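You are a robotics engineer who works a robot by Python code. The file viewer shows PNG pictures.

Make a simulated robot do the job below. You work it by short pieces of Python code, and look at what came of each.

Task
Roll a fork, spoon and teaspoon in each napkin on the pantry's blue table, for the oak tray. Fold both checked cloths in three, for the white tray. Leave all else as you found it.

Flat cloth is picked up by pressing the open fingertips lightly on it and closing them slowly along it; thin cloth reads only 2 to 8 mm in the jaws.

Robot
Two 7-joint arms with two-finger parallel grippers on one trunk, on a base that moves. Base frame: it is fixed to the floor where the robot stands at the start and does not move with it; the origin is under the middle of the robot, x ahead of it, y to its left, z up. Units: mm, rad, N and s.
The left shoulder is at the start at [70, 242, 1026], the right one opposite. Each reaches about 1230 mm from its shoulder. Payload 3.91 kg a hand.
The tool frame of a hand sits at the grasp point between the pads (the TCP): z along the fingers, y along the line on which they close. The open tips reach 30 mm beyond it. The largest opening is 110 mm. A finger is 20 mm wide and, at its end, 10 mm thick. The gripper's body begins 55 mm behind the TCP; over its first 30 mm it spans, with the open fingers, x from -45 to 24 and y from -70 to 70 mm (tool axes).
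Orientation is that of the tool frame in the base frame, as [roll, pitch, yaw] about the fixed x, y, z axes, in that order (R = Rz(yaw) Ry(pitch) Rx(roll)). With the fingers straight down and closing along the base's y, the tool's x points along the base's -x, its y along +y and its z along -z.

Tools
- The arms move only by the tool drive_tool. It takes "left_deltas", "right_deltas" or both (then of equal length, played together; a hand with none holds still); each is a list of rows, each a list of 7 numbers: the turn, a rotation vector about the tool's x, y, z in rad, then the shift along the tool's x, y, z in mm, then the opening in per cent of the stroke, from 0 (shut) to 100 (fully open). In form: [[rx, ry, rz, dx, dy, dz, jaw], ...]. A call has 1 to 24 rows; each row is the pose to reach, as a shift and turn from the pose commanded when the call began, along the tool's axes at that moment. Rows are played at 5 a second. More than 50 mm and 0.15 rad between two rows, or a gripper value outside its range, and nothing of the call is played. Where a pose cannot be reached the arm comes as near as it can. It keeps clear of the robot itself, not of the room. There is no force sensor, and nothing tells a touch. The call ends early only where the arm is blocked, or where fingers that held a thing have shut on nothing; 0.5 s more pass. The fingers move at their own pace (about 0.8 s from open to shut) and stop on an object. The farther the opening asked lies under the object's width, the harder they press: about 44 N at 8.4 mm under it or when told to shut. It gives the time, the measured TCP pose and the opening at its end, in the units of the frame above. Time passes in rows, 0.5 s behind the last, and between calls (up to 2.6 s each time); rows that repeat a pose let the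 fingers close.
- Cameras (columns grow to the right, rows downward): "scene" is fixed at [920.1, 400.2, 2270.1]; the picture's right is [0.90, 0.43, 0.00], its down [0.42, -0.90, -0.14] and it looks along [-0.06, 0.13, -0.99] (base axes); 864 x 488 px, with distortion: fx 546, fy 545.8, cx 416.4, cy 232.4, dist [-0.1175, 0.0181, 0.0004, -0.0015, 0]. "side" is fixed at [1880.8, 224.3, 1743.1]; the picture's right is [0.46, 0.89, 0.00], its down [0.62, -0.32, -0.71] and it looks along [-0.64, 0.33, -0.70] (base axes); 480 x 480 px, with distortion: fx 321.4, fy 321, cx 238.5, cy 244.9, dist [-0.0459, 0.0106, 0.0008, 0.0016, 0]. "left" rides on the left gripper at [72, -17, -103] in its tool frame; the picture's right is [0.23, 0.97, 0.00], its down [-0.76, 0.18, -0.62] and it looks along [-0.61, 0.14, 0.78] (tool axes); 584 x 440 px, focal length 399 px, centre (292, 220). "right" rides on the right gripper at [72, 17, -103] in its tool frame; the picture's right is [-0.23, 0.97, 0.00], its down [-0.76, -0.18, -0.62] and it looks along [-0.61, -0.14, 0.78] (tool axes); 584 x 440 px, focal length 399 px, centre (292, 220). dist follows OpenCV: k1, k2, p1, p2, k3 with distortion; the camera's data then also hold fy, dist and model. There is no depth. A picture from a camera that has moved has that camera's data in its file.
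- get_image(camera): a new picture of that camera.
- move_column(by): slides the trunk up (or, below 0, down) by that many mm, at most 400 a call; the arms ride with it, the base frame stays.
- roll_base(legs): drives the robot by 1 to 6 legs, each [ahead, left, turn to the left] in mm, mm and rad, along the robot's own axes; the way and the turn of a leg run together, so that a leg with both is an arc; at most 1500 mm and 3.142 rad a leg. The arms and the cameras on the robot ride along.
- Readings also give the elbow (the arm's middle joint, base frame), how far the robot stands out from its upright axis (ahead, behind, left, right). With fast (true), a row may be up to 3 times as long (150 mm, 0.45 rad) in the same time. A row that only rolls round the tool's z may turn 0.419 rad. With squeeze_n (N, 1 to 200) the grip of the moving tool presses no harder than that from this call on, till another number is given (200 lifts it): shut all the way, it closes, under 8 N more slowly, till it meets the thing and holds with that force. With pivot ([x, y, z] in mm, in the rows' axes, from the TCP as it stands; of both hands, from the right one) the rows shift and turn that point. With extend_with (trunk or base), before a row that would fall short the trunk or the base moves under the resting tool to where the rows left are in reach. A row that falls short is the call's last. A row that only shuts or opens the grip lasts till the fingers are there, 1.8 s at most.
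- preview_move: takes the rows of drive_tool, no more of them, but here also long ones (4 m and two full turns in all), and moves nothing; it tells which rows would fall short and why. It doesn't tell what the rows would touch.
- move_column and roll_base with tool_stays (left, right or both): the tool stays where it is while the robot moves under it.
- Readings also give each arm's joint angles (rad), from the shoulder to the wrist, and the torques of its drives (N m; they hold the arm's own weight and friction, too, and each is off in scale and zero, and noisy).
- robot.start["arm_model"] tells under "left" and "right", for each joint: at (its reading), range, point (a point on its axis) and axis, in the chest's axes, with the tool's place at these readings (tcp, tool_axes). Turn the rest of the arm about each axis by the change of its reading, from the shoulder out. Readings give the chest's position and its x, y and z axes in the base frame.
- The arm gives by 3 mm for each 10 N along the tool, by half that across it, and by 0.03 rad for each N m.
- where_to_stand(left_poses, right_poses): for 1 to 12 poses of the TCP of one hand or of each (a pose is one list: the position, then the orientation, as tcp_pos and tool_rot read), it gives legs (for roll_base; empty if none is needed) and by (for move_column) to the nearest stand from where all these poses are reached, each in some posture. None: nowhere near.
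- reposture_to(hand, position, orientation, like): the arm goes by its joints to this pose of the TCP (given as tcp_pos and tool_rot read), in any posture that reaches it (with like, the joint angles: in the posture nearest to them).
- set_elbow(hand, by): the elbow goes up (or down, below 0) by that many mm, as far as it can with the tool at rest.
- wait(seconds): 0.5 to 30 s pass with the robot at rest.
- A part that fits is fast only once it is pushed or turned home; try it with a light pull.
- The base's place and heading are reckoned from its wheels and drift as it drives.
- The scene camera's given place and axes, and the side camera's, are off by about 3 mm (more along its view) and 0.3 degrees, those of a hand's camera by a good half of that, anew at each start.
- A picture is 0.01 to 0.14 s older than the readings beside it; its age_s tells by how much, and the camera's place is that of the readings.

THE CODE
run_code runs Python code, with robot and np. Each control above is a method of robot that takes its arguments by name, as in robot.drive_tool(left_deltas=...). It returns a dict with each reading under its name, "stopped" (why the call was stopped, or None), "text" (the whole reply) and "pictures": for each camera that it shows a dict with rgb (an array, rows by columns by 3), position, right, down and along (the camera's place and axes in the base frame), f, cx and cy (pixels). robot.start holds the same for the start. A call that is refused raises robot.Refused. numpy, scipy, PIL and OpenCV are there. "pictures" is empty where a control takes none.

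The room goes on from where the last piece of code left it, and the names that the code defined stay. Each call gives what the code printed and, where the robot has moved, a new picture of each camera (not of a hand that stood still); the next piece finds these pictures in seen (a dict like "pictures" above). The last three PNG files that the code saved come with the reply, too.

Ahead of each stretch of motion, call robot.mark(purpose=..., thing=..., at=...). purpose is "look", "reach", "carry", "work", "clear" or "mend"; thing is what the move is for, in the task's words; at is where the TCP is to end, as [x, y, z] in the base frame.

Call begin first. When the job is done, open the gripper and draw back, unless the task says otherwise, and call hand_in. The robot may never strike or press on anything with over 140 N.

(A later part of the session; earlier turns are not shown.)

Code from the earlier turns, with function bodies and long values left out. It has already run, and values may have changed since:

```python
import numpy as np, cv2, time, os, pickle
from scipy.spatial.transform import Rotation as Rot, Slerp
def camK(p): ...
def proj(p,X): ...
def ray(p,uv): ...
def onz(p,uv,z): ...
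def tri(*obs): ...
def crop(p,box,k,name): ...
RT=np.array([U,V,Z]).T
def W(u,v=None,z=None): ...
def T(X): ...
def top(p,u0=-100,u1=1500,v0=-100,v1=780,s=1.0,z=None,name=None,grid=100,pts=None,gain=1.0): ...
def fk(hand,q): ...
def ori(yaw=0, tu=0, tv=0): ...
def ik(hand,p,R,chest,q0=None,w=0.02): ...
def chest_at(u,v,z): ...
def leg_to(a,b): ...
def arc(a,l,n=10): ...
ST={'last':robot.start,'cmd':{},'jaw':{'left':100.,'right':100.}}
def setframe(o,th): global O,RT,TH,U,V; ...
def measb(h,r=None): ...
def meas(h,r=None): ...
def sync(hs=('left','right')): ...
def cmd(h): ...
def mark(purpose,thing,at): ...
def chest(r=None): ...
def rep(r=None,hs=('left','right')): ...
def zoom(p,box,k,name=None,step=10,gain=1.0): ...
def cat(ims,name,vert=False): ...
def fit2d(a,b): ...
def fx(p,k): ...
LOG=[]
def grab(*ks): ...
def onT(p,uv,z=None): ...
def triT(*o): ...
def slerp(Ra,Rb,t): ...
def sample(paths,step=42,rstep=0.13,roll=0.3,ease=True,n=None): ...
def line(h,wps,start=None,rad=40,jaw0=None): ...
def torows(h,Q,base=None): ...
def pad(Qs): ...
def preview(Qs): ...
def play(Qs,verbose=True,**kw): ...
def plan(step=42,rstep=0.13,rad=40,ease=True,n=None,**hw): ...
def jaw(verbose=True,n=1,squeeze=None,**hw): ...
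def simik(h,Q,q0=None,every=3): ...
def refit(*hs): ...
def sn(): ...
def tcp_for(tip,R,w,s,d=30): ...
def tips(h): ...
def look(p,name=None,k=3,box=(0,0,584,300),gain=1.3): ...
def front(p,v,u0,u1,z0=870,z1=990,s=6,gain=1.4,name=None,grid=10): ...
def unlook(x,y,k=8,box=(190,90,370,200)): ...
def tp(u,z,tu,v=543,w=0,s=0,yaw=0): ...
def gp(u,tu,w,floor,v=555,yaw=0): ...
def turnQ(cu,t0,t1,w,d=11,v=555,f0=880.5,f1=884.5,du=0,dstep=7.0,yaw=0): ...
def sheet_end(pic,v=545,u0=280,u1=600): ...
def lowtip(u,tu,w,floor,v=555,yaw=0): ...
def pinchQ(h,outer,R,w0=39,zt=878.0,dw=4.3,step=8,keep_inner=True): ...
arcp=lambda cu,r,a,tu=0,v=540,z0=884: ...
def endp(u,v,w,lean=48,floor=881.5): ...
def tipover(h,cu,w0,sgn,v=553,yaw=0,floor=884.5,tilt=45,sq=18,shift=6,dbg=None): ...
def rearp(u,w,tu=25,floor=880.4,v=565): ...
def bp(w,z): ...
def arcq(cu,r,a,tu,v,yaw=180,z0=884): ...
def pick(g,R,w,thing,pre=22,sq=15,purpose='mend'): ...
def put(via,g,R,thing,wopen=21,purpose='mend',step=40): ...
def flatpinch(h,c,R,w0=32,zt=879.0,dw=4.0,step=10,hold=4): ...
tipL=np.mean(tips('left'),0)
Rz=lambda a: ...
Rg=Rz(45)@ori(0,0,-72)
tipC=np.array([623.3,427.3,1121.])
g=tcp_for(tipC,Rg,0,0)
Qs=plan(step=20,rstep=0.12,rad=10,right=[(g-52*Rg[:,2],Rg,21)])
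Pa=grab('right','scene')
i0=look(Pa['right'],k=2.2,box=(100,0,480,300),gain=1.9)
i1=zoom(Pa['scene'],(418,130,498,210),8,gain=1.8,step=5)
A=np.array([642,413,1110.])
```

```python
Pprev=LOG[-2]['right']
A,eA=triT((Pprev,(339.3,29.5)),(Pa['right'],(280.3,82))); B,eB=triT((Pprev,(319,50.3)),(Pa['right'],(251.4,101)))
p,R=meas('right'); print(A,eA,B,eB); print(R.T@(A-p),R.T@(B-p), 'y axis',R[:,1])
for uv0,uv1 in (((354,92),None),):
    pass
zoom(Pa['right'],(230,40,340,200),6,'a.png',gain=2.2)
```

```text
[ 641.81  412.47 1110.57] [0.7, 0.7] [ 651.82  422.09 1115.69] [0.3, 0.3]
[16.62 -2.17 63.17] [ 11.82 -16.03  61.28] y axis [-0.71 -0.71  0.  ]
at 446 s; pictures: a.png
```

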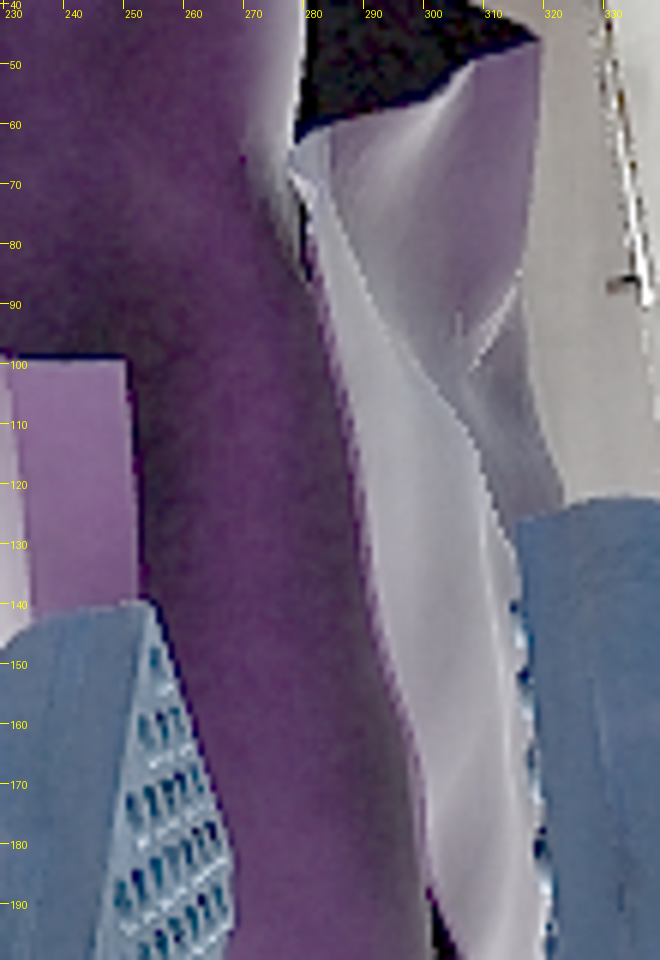

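```python
p,R=cmd('right'); g=p+R@[3,4.5,55]
Qs=plan(step=10,rad=8,right=[(p+R@[3,4.5,15],R,20),(g,R,20)])
Qs['right']+=[(g,R,10),(g,R,0),(g,R,0),(g,R,0),(g,R,0)]
play(Qs,squeeze_n=20)
q=g+R@[0,8,-50]+[0,0,6]
play(plan(step=16,right=[(q,R,0)]))
Pa=grab('right','scene','side'); i0=look(Pa['right'],k=2.2,box=(100,0,480,300),gain=1.9)
i1=zoom(Pa['scene'],(418,120,508,210),7,gain=1.8,step=5)
cat([i0,i1],'a.png')
```

```text
t 449.8 stopped None chest [ 658.68 -312.07 1294.4 ]
  right [ 639.63  405.4  1126.5 ] grip 1.8 off [0.7  0.09 0.01] 0.004 q [ 1.35  0.75 -1.55  2.17  0.28 -0.67  1.18] elb [1251.  143. 1206.]
t 451.6 stopped None chest [ 659.01 -312.62 1294.9 ]
  right [ 667.34  365.58 1147.3 ] grip 1.8 off [ 0.44 -0.45 -0.64] 0.004 q [ 1.38  0.83 -1.54  2.28  0.3  -0.7   1.19] elb [1282.  118. 1220.]
at 453 s; pictures: scene, right, side, a.png
```

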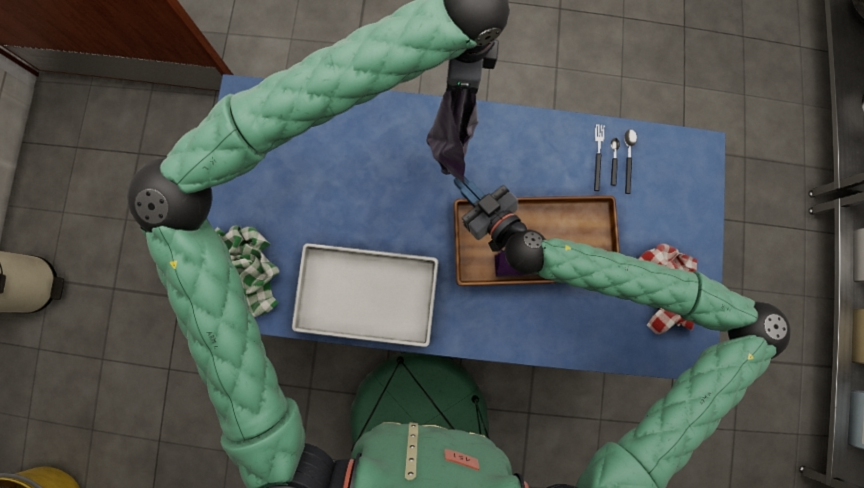

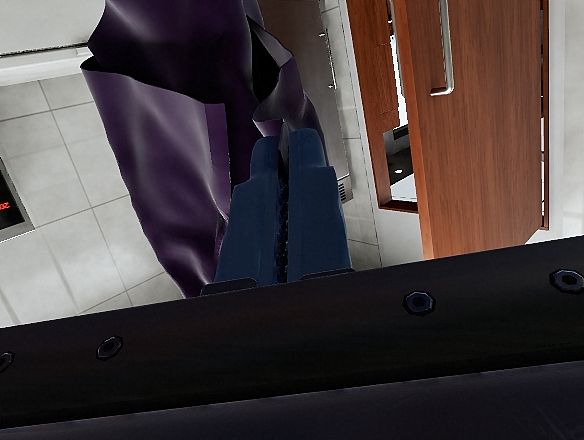

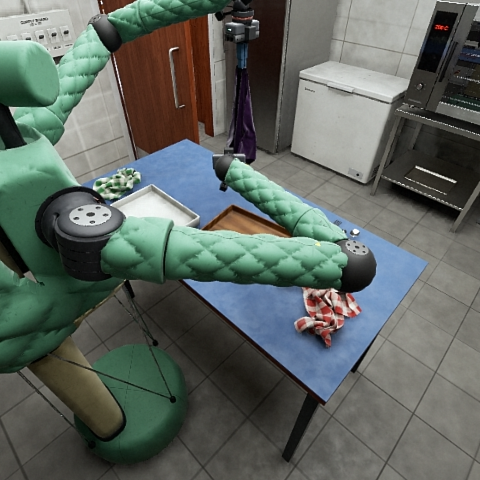

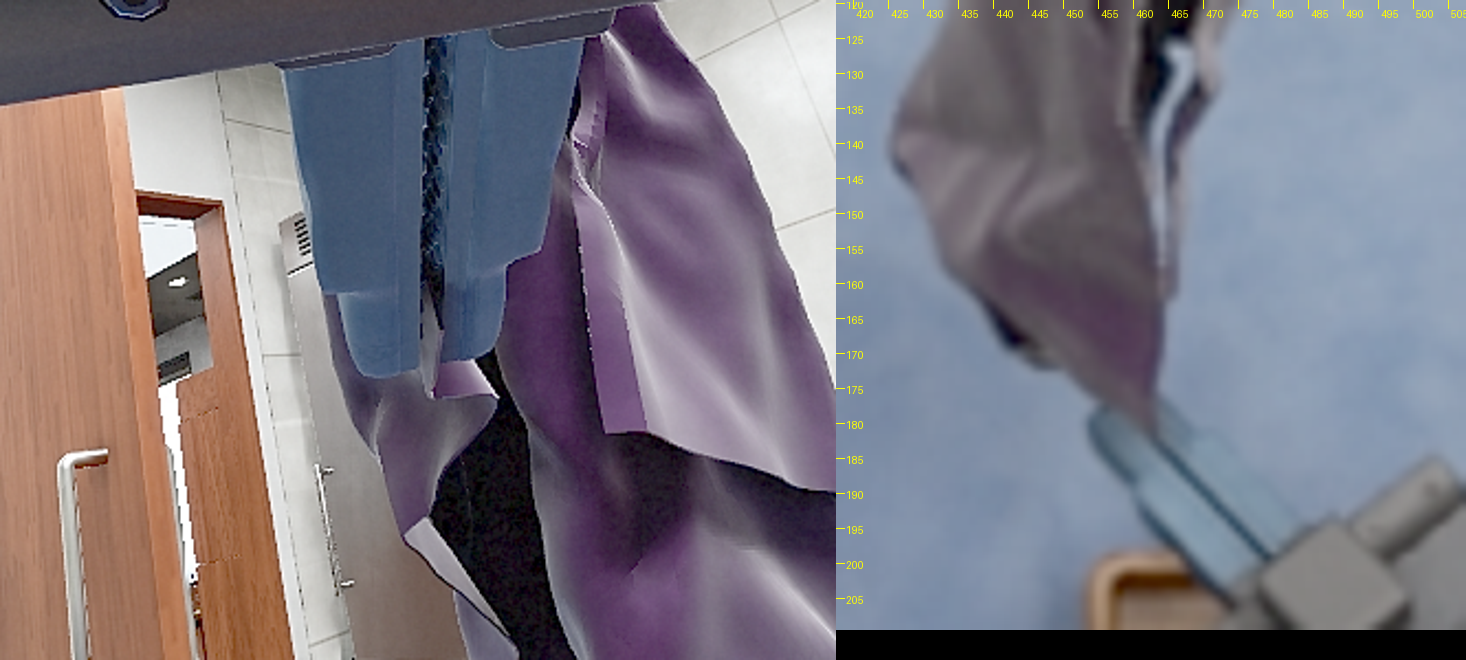

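```python
def tipof(h): p,R=cmd(h); return p+30*R[:,2]
def vslerp(a,b,t):
    a=a/np.linalg.norm(a); b=b/np.linalg.norm(b); ax=np.cross(a,b); an=np.arctan2(np.linalg.norm(ax),a@b)
    return Rot.from_rotvec(ax/max(np.linalg.norm(ax),1e-9)*an*t).apply(a)
L0,R0t=tipof('left'),tipof('right'); RL0,RR0=cmd('left')[1],cmd('right')[1]
L1=np.array([628,480,1275.]); d0=R0t-L0; r0=np.linalg.norm(d0); print(r0)
RR1=ori(90,8)
def fL(t):
    R=ori(-90+175*t,-22*t); tip=L0+(L1-L0)*t**1.5; return (tip-30*R[:,2],R,0)
def fR(t):
    R=slerp(RR0,RR1,t); tip=L0+(L1-L0)*t**1.5+vslerp(d0,np.array([1.,0,0]),t)*(r0+(303-r0)*t-25*np.sin(np.pi*t)); return (tip-30*R[:,2],R,0)
Qs=sample({'left':fL,'right':fR},step=34,rstep=0.14); print(len(Qs['left']))
preview(Qs); simik('left',Qs['left'],every=6); simik('right',Qs['right'],every=6)
```

```text
297.75689585704515
23
every row is in reach
0 [ 620.  480. 1450.] [ 2.04  0.48 -1.61  1.46  1.98 -1.77 -0.46] 0.0 0.0 [ 217.  204. 1520.]
6 [ 618.  480. 1427.] [ 2.13  0.51 -1.78  1.5   2.11 -1.57  0.32] 0.0 0.0 [ 201.  181. 1549.]
12 [ 617.  480. 1387.] [ 2.12  0.55 -1.83  1.56  2.15 -1.43  1.14] 0.0 0.0 [ 180.  176. 1538.]
18 [ 617.  480. 1337.] [ 2.07  0.6  -1.85  1.63  2.16 -1.29  1.96] 0.0 0.0 [ 158.  177. 1510.]
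22 [ 617.  480. 1303.] [ 2.03  0.62 -1.87  1.66  2.16 -1.2   2.43] 0.0 0.0 [ 146.  179. 1493.]
0 [ 677.  367. 1151.] [ 1.42  0.84 -1.58  2.26  0.37 -0.67  1.14] 0.0 0.0 [1291.  122. 1231.]
6 [ 781.  389. 1186.] [ 1.84  0.97 -1.87  2.17  1.31 -0.52  0.3 ] 0.0 0.0 [1340.   62. 1369.]
12 [ 861.  420. 1226.] [ 1.87  0.99 -1.76  1.99  1.82 -0.94 -0.34] 0.0 0.0 [1347.   50. 1379.]
18 [ 917.  456. 1272.] [ 1.92  0.91 -1.73  1.78  1.93 -1.36 -0.64] 0.0 0.0 [1319.   78. 1408.]
22 [ 935.  480. 1305.] [ 1.97  0.82 -1.76  1.64  1.94 -1.56 -0.78] 0.0 0.0 [1287.  104. 1437.]
at 456 s; pictures: scene, side
```

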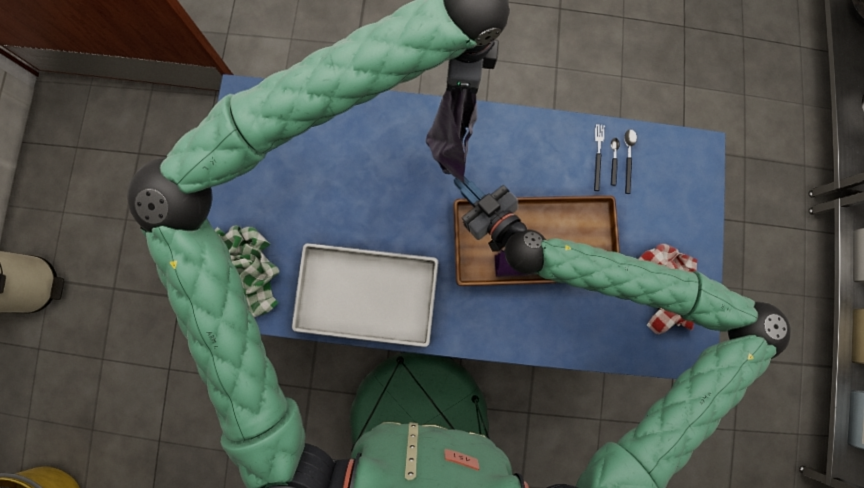

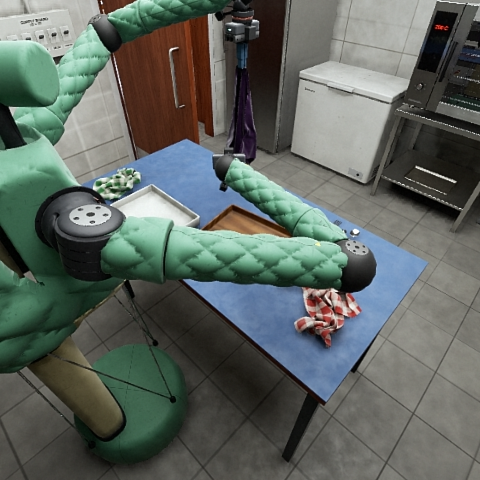

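```python
L1=np.array([628,480,1300.])
def fL(t):
    R=ori(-90+175*t,-22*t); tip=L0+(L1-L0)*t**2.2; return (tip-30*R[:,2],R,0)
def fR(t):
    R=slerp(RR0,RR1,t); tip=L0+(L1-L0)*t**2.2+vslerp(d0,np.array([1.,0,0]),t)*(r0+(303-r0)*t-20*np.sin(np.pi*t)); return (tip-30*R[:,2],R,0)
mark('mend','napkin 2: spread it between both hands',fR(1)[0])
Qs=sample({'left':fL,'right':fR},step=34,rstep=0.14); play(Qs)
Pa=grab('left','right','scene','side')
cat([front(Pa['side'],480,560,1000,900,1360,s=2,grid=50),front(Pa['scene'],480,560,1000,900,1360,s=2,grid=50)],'a.png')
```

```text
t 461.2 stopped None chest [ 658.85 -311.91 1295.7 ]
  left [ 616.33  480.19 1327.3 ] grip 1.8 off [-0.43  0.19 -0.52] 0.004 q [ 2.1   0.61 -1.9   1.66  2.21 -1.2   2.42] elb [ 145.  163. 1520.]
  right [ 935.13  480.83 1329.  ] grip 1.8 off [-0.04  0.83 -0.71] 0.006 q [ 2.17  0.79 -2.    1.64  2.08 -1.47 -0.84] elb [1270.   73. 1513.]
at 462 s; pictures: scene, right, left, side, a.png
```

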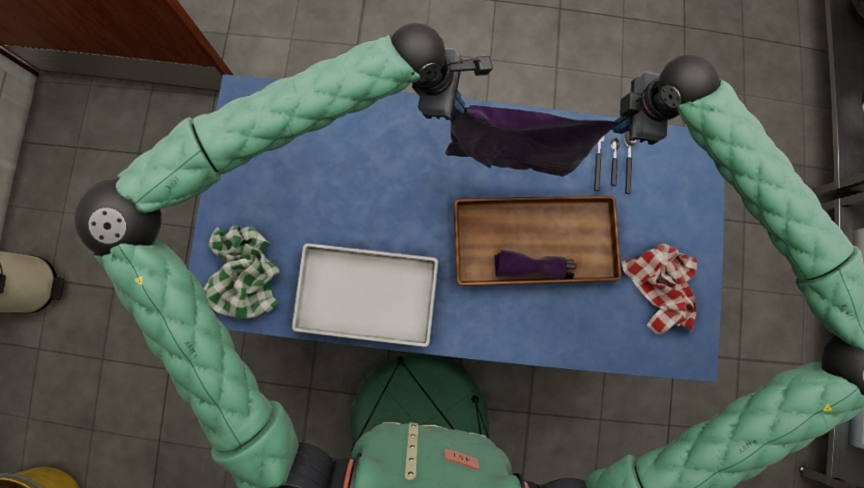

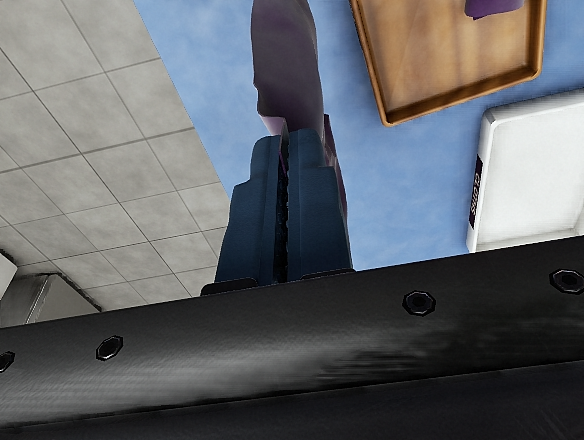

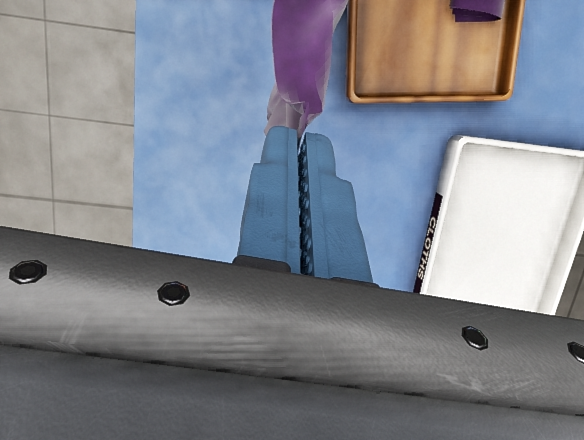

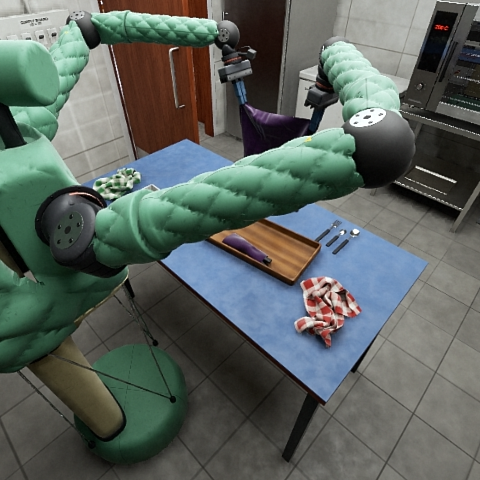

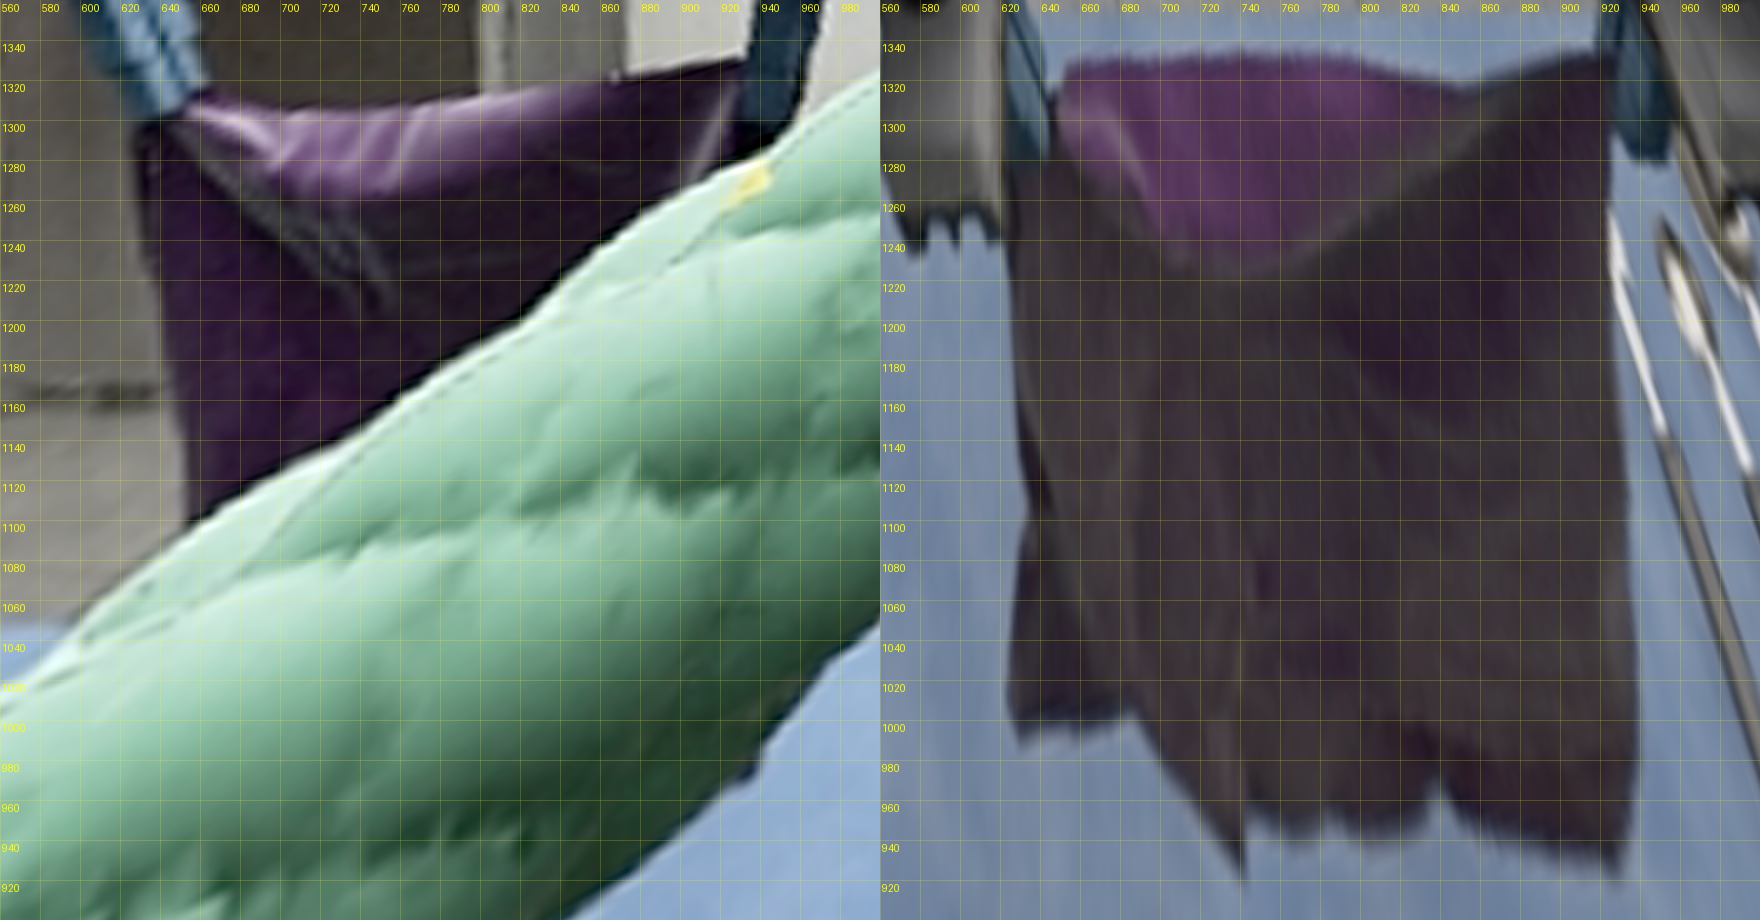

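```python
def two(uL,uR,v,z,tv=0,tuL=-28,tuR=8,yL=85,yR=90,j=0):
    RL=ori(yL,tuL,tv); RR=ori(yR,tuR,tv)
    return (tcp_for((uL,v,z),RL,0,0),RL,j),(tcp_for((uR,v,z),RR,0,0),RR,j)
def plan2(ws,**kw): return plan(left=[w[0] for w in ws],right=[w[1] for w in ws],**kw)
ws=[two(420,728,350,1295),two(306,615,272,1262)]
mark('mend','napkin 2: lay it out flat',ws[-1][1][0])
Qs=plan2(ws,step=26,rad=80); preview(Qs); play(Qs)
Pa=grab('left','right','scene','side')
cat([front(Pa['side'],272,250,690,870,1330,s=2,grid=50),front(Pa['scene'],272,250,690,870,1330,s=2,grid=50)],'a.png')
```

```text
every row is in reach
t 466.4 stopped None chest [ 653.63 -315.3  1294.5 ]
  left [ 291.28  270.83 1287.6 ] grip 1.8 off [-0.64 -1.17 -0.89] 0.004 q [ 2.2   1.38 -1.92  2.12  2.16 -1.4   2.25] elb [-105. -121. 1367.]
  right [ 619.    271.34 1292.4 ] grip 1.8 off [-0.18 -0.66  0.69] 0.004 q [ 2.23  0.47 -1.91  2.04  2.12 -1.18 -0.2 ] elb [1123.  137. 1591.]
at 468 s; pictures: scene, right, left, side, a.png
```

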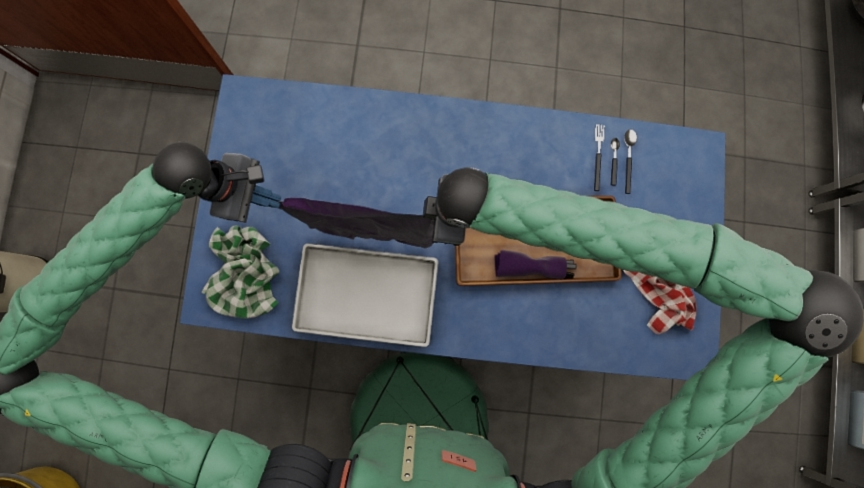

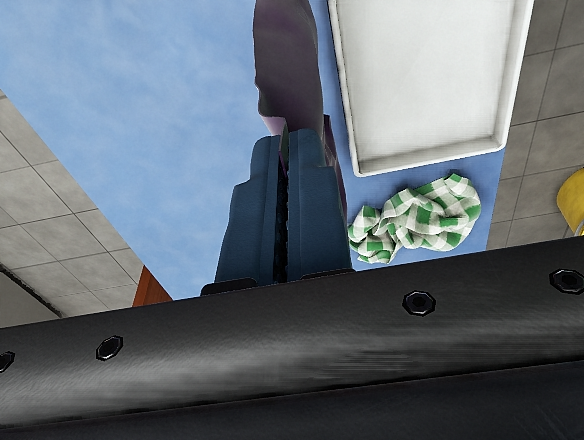

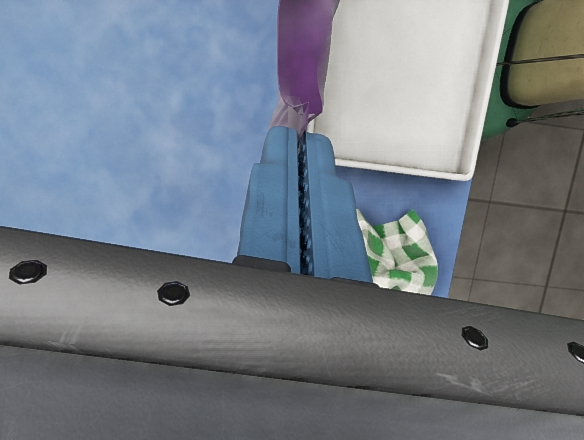

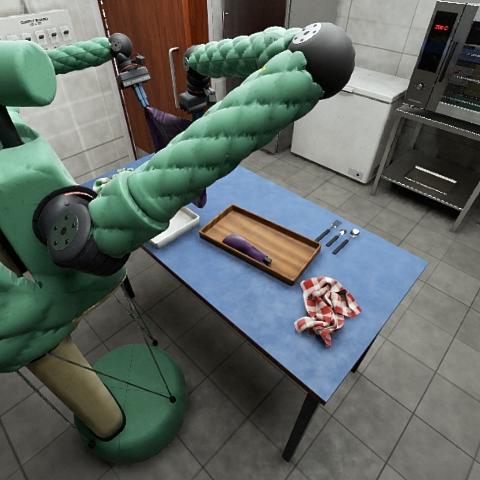

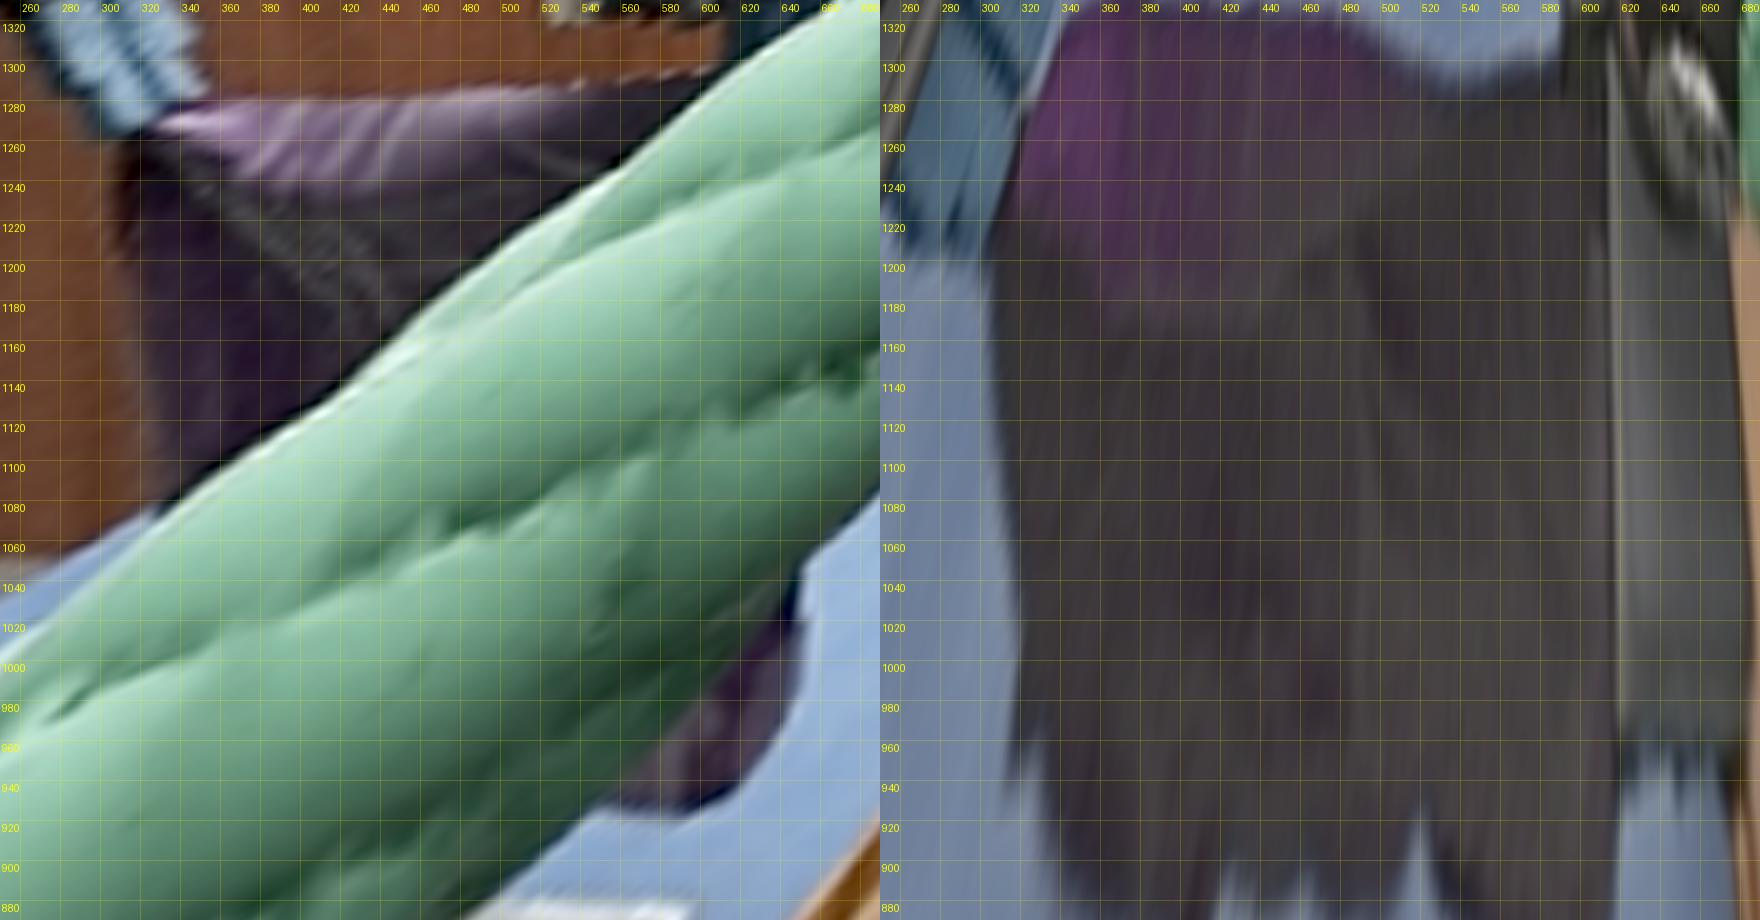

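```python
ws=[two(306,615,280,1222),two(306,615,335,1185),two(306,615,560,965,tv=8),two(306,615,622,897,tv=14)]
mark('mend','napkin 2: lay it out flat',ws[-1][1][0])
Qs=plan2(ws,step=26,rad=30); preview(Qs); play(Qs)
Pa=grab('left','right','scene','side')
top(Pa['scene'],220,720,220,690,s=2.2,z=883,grid=20,gain=1.7,name='a.png')
cat([look(Pa['left'],k=1.5,box=(0,0,584,300),gain=1.4),look(Pa['right'],k=1.5,box=(0,0,584,300),gain=1.5)],'b.png',vert=True)
```

```text
every row is in reach
t 473.3 stopped None chest [ 653.67 -308.91 1295.7 ]
  left [291.76 628.06 921.8 ] grip 1.8 off [-0.15 -0.35 -0.9 ] 0.007 q [ 1.55  0.69 -2.    0.99  2.36 -1.31  1.65] elb [ 108.  195. 1272.]
  right [618.6  627.94 926.  ] grip 1.8 off [-0.57 -1.25  0.17] 0.003 q [ 1.56  0.1  -2.    0.9   2.12 -1.32 -0.91] elb [ 935.  280. 1278.]
at 473 s; pictures: scene, right, left, side, a.png, b.png
```

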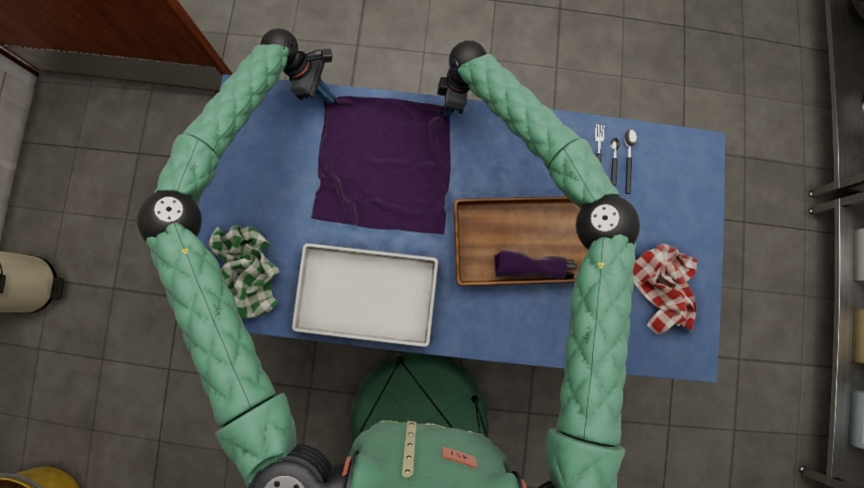

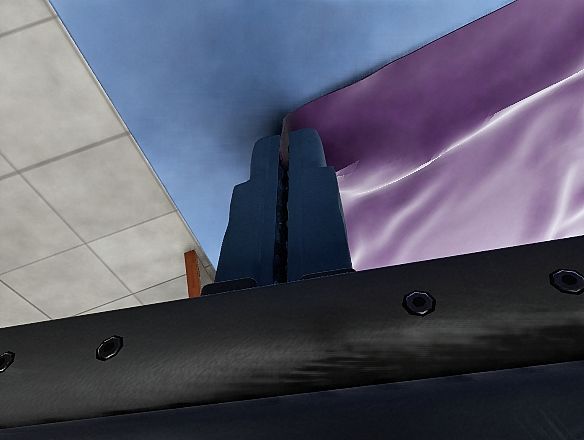

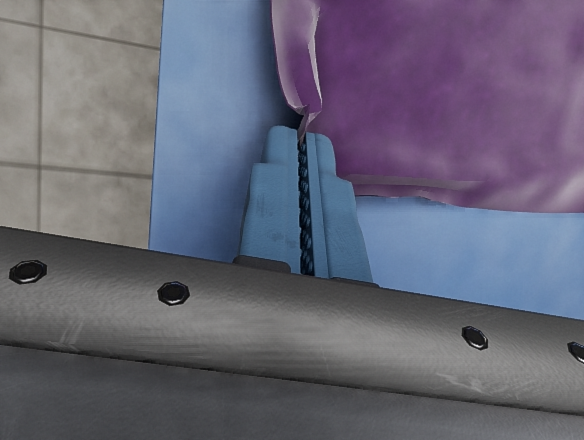

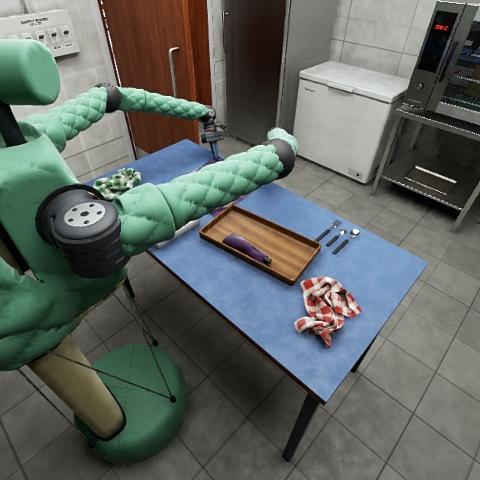

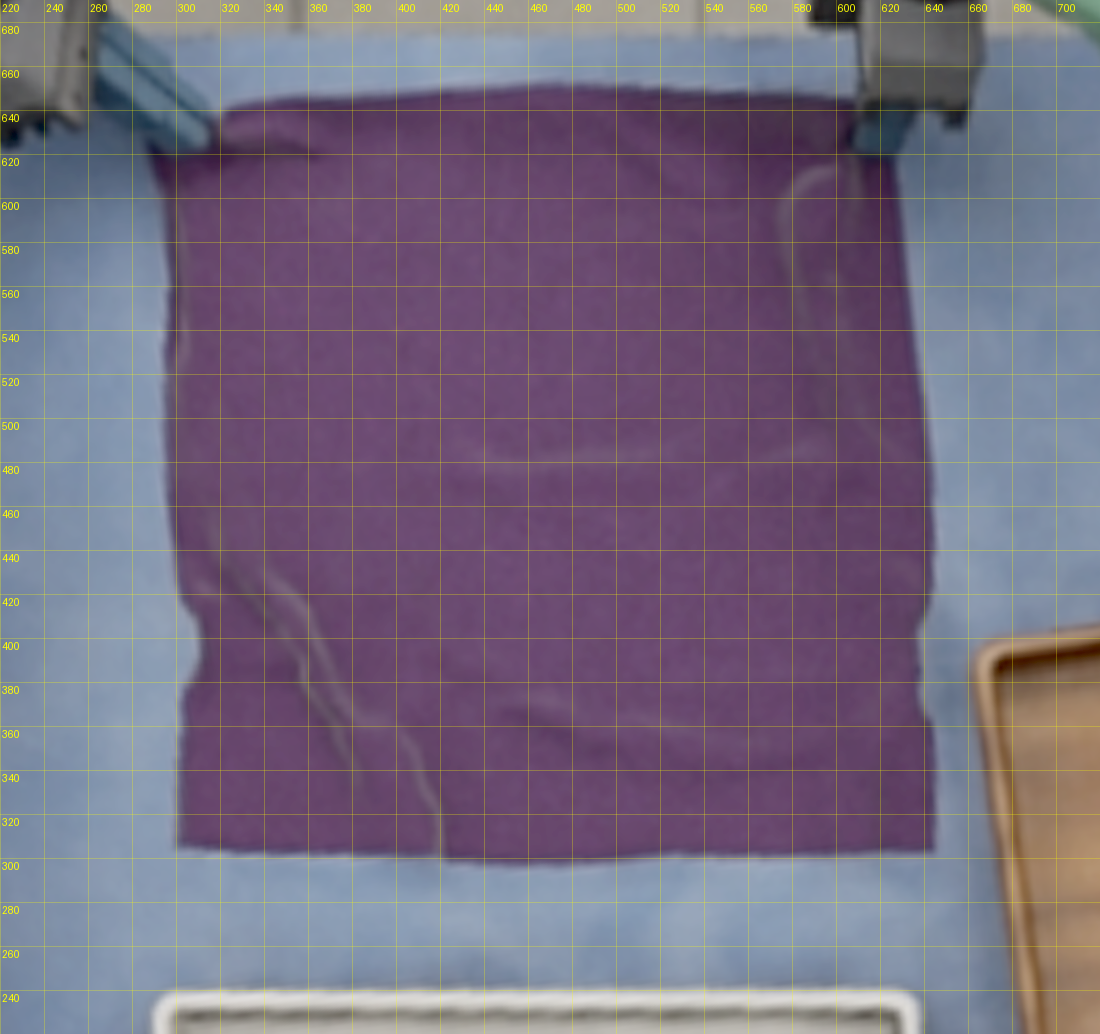

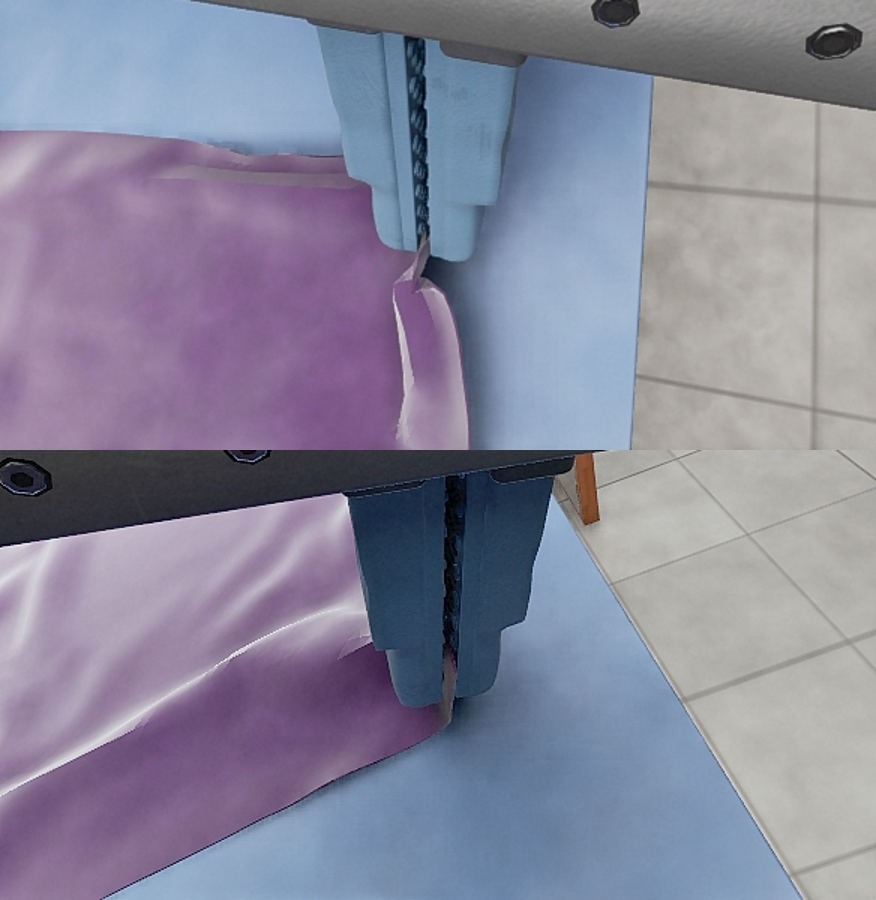

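```python
ws=[two(306,615,624,893,tv=14)]
Qs=plan2(ws,step=10)
w=two(306,615,626,895,tv=14,j=16); 
for i,h in enumerate(('left','right')): Qs[h]+=[w[i],w[i]]
play(Qs,False)
ws=[two(304,617,634,945,tv=10,j=20),two(310,626,480,985,tuL=-10,tuR=3,yL=88,j=30),two(311,628,314,940,tv=-2,tuL=0,tuR=0,yL=90,j=30)]
mark('mend','napkin 2: near corners',two(311,628,314,880,tv=-2,tuL=0,tuR=0)[1][0])
Qs=plan2(ws,step=36,rad=40); play(Qs); refit('left','right')
Pa=grab('left','right','scene','side')
top(Pa['scene'],220,720,220,690,s=2.2,z=883,grid=20,gain=1.7,name='a.png')
cat([top(Pa['left'],260,380,260,380,s=5,z=881,grid=10,gain=1.3),top(Pa['right'],570,690,260,380,s=5,z=881,grid=10,gain=1.3)],'b.png')
```

```text
t 478.0 stopped None chest [ 653.7  -313.41 1293.  ]
  left [311.24 311.94 969.8 ] grip 29.6 off [ 0.24 -1.01 -0.18] 0.006 q [ 1.82  1.15 -2.14  2.13  1.44 -1.21  2.58] elb [ -58.    7. 1337.]
  right [628.52 312.83 970.4 ] grip 28.9 off [ 0.52 -0.12  0.42] 0.003 q [ 1.9   0.3  -2.2   1.99  1.63 -0.97 -0.02] elb [1044.  240. 1445.]
at 478 s; pictures: scene, right, left, side, a.png, b.png
```

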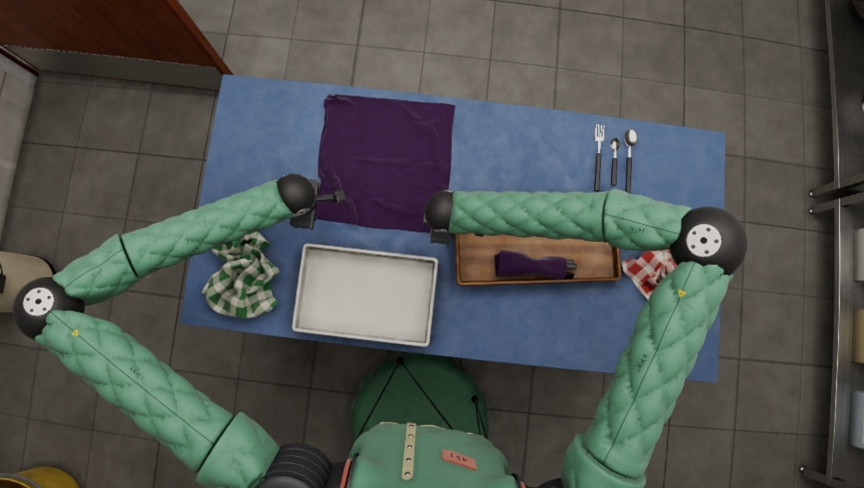

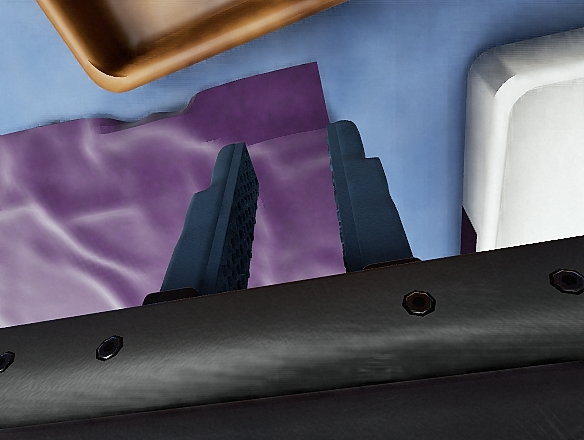

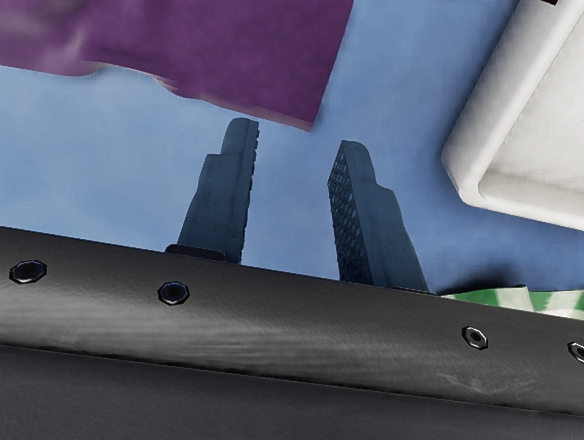

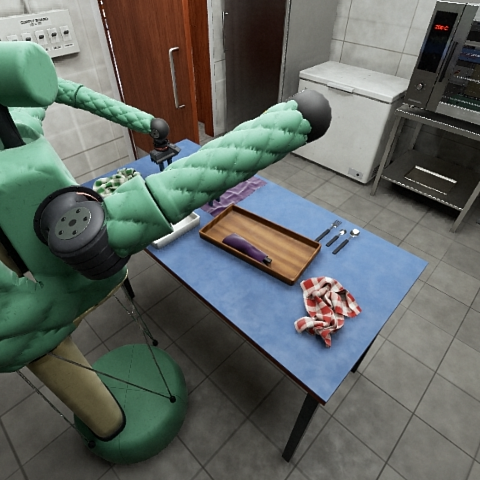

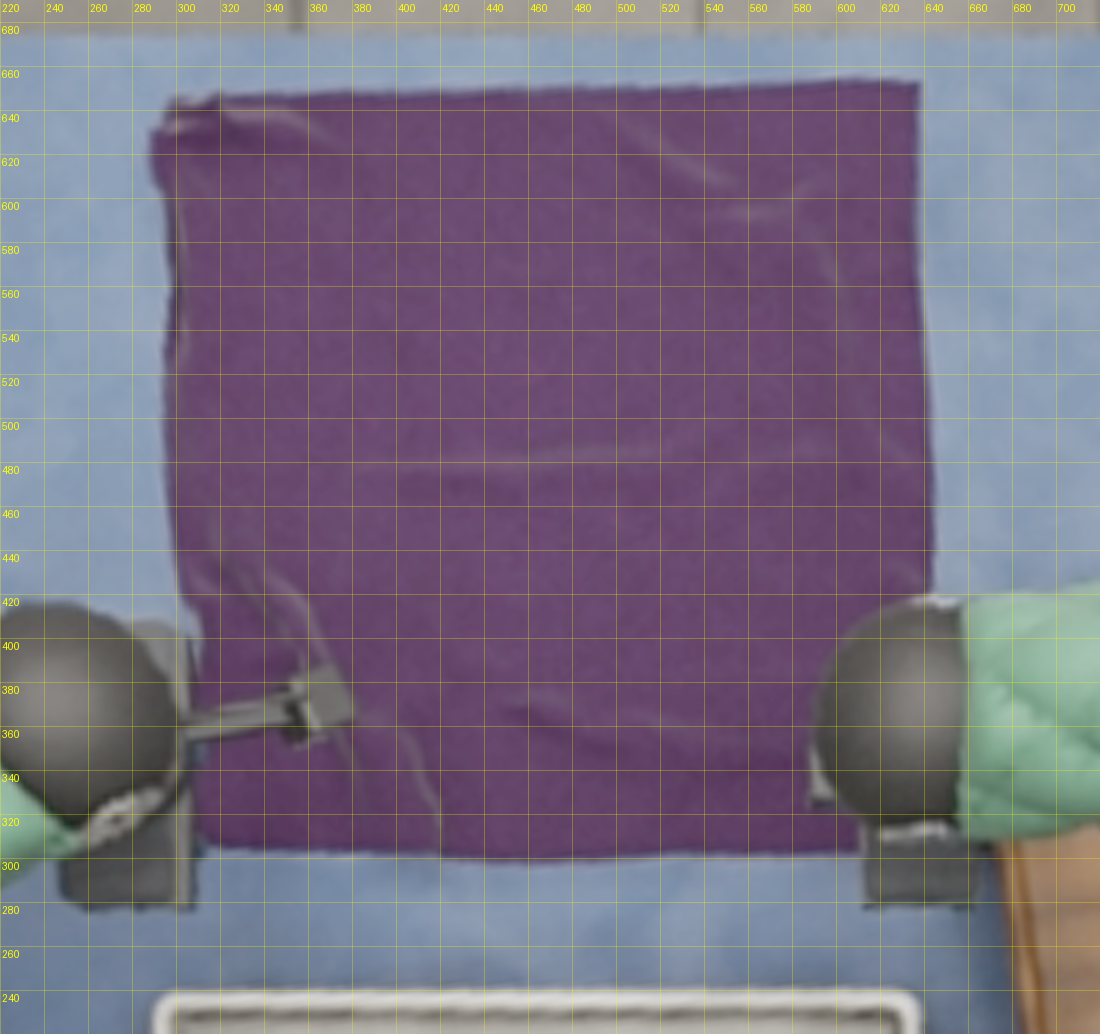

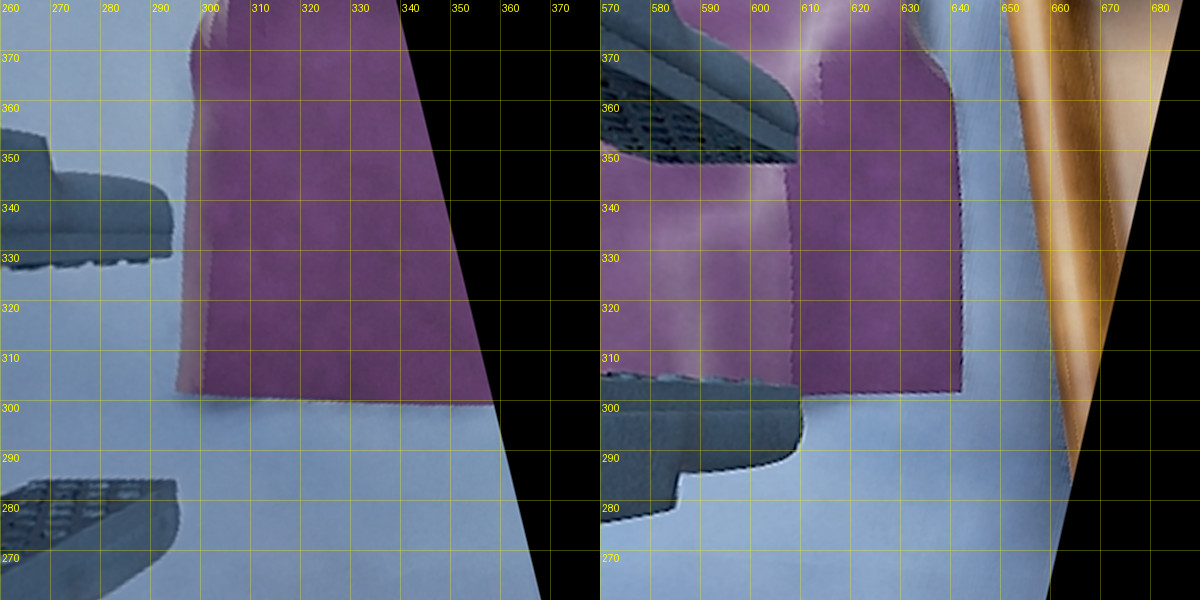

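```python
RL=ori(90,0,-2); RR=ori(90,0,-2)
def pinch2(h,o,R,w0=32,zt=878.3):
    s=1 if R[2,1]<0 else -1
    Q=sample({h:line(h,[(tcp_for((*o,zt+12),R,w0,s),R,w0)])},step=20,ease=False,n=3)[h]
    save=ST['cmd'][h],ST['jaw'][h]; ST['cmd'][h]=(W(Q[-1][0]),RT@R); ST['jaw'][h]=w0/1.1
    Q+=pinchQ(h,o,R,w0=w0,zt=zt,step=6); ST['cmd'][h],ST['jaw'][h]=save
    return Q
play({'left':pinch2('left',(311,297),RL),'right':pinch2('right',(628,297.3),RR)},squeeze_n=20)
print(tips('left'),tips('right'))
ws=[two(310,628,345,925,tuL=0,tuR=0,yL=90)]
mark('mend','napkin 2: fold it in half',two(301,619,626,895,tuL=0,tuR=0)[1][0])
play(plan2(ws,step=14))
Pa=grab('left','right','scene')
cat([look(Pa['left'],k=1.5,box=(0,0,584,300),gain=1.4),look(Pa['right'],k=1.5,box=(0,0,584,300),gain=1.5)],'b.png',vert=True)
```

```text
t 481.8 stopped None chest [ 653.69 -313.72 1295.  ]
  left [311.89 321.41 910.5 ] grip 2.1 off [0.89 0.21 1.18] 0.003 q [ 1.68  1.12 -2.09  2.07  1.36 -1.16  2.58] elb [ -50.   26. 1306.]
  right [628.92 321.33 911.  ] grip 2.1 off [ 0.92 -0.17  1.68] 0.005 q [ 1.78  0.3  -2.19  1.93  1.52 -0.98 -0.  ] elb [1045.  254. 1385.]
(array([311.89, 321.31, 880.48]), array([311.89, 323.41, 880.55])) (array([628.98, 321.44, 880.98]), array([628.97, 323.53, 881.06]))
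t 483.4 stopped None chest [ 653.82 -312.81 1294.5 ]
  left [311.13 345.08 955.7 ] grip 2.1 off [1.13 0.08 0.7 ] 0.002 q [ 1.73  1.11 -2.05  2.04  1.47 -1.23  2.52] elb [ -47.   29. 1320.]
  right [628.04 345.25 954.9 ] grip 1.8 off [ 0.04  0.25 -0.1 ] 0.004 q [ 1.82  0.32 -2.15  1.89  1.65 -1.03 -0.11] elb [1054.  248. 1405.]
at 483 s; pictures: scene, right, left, side, b.png
```

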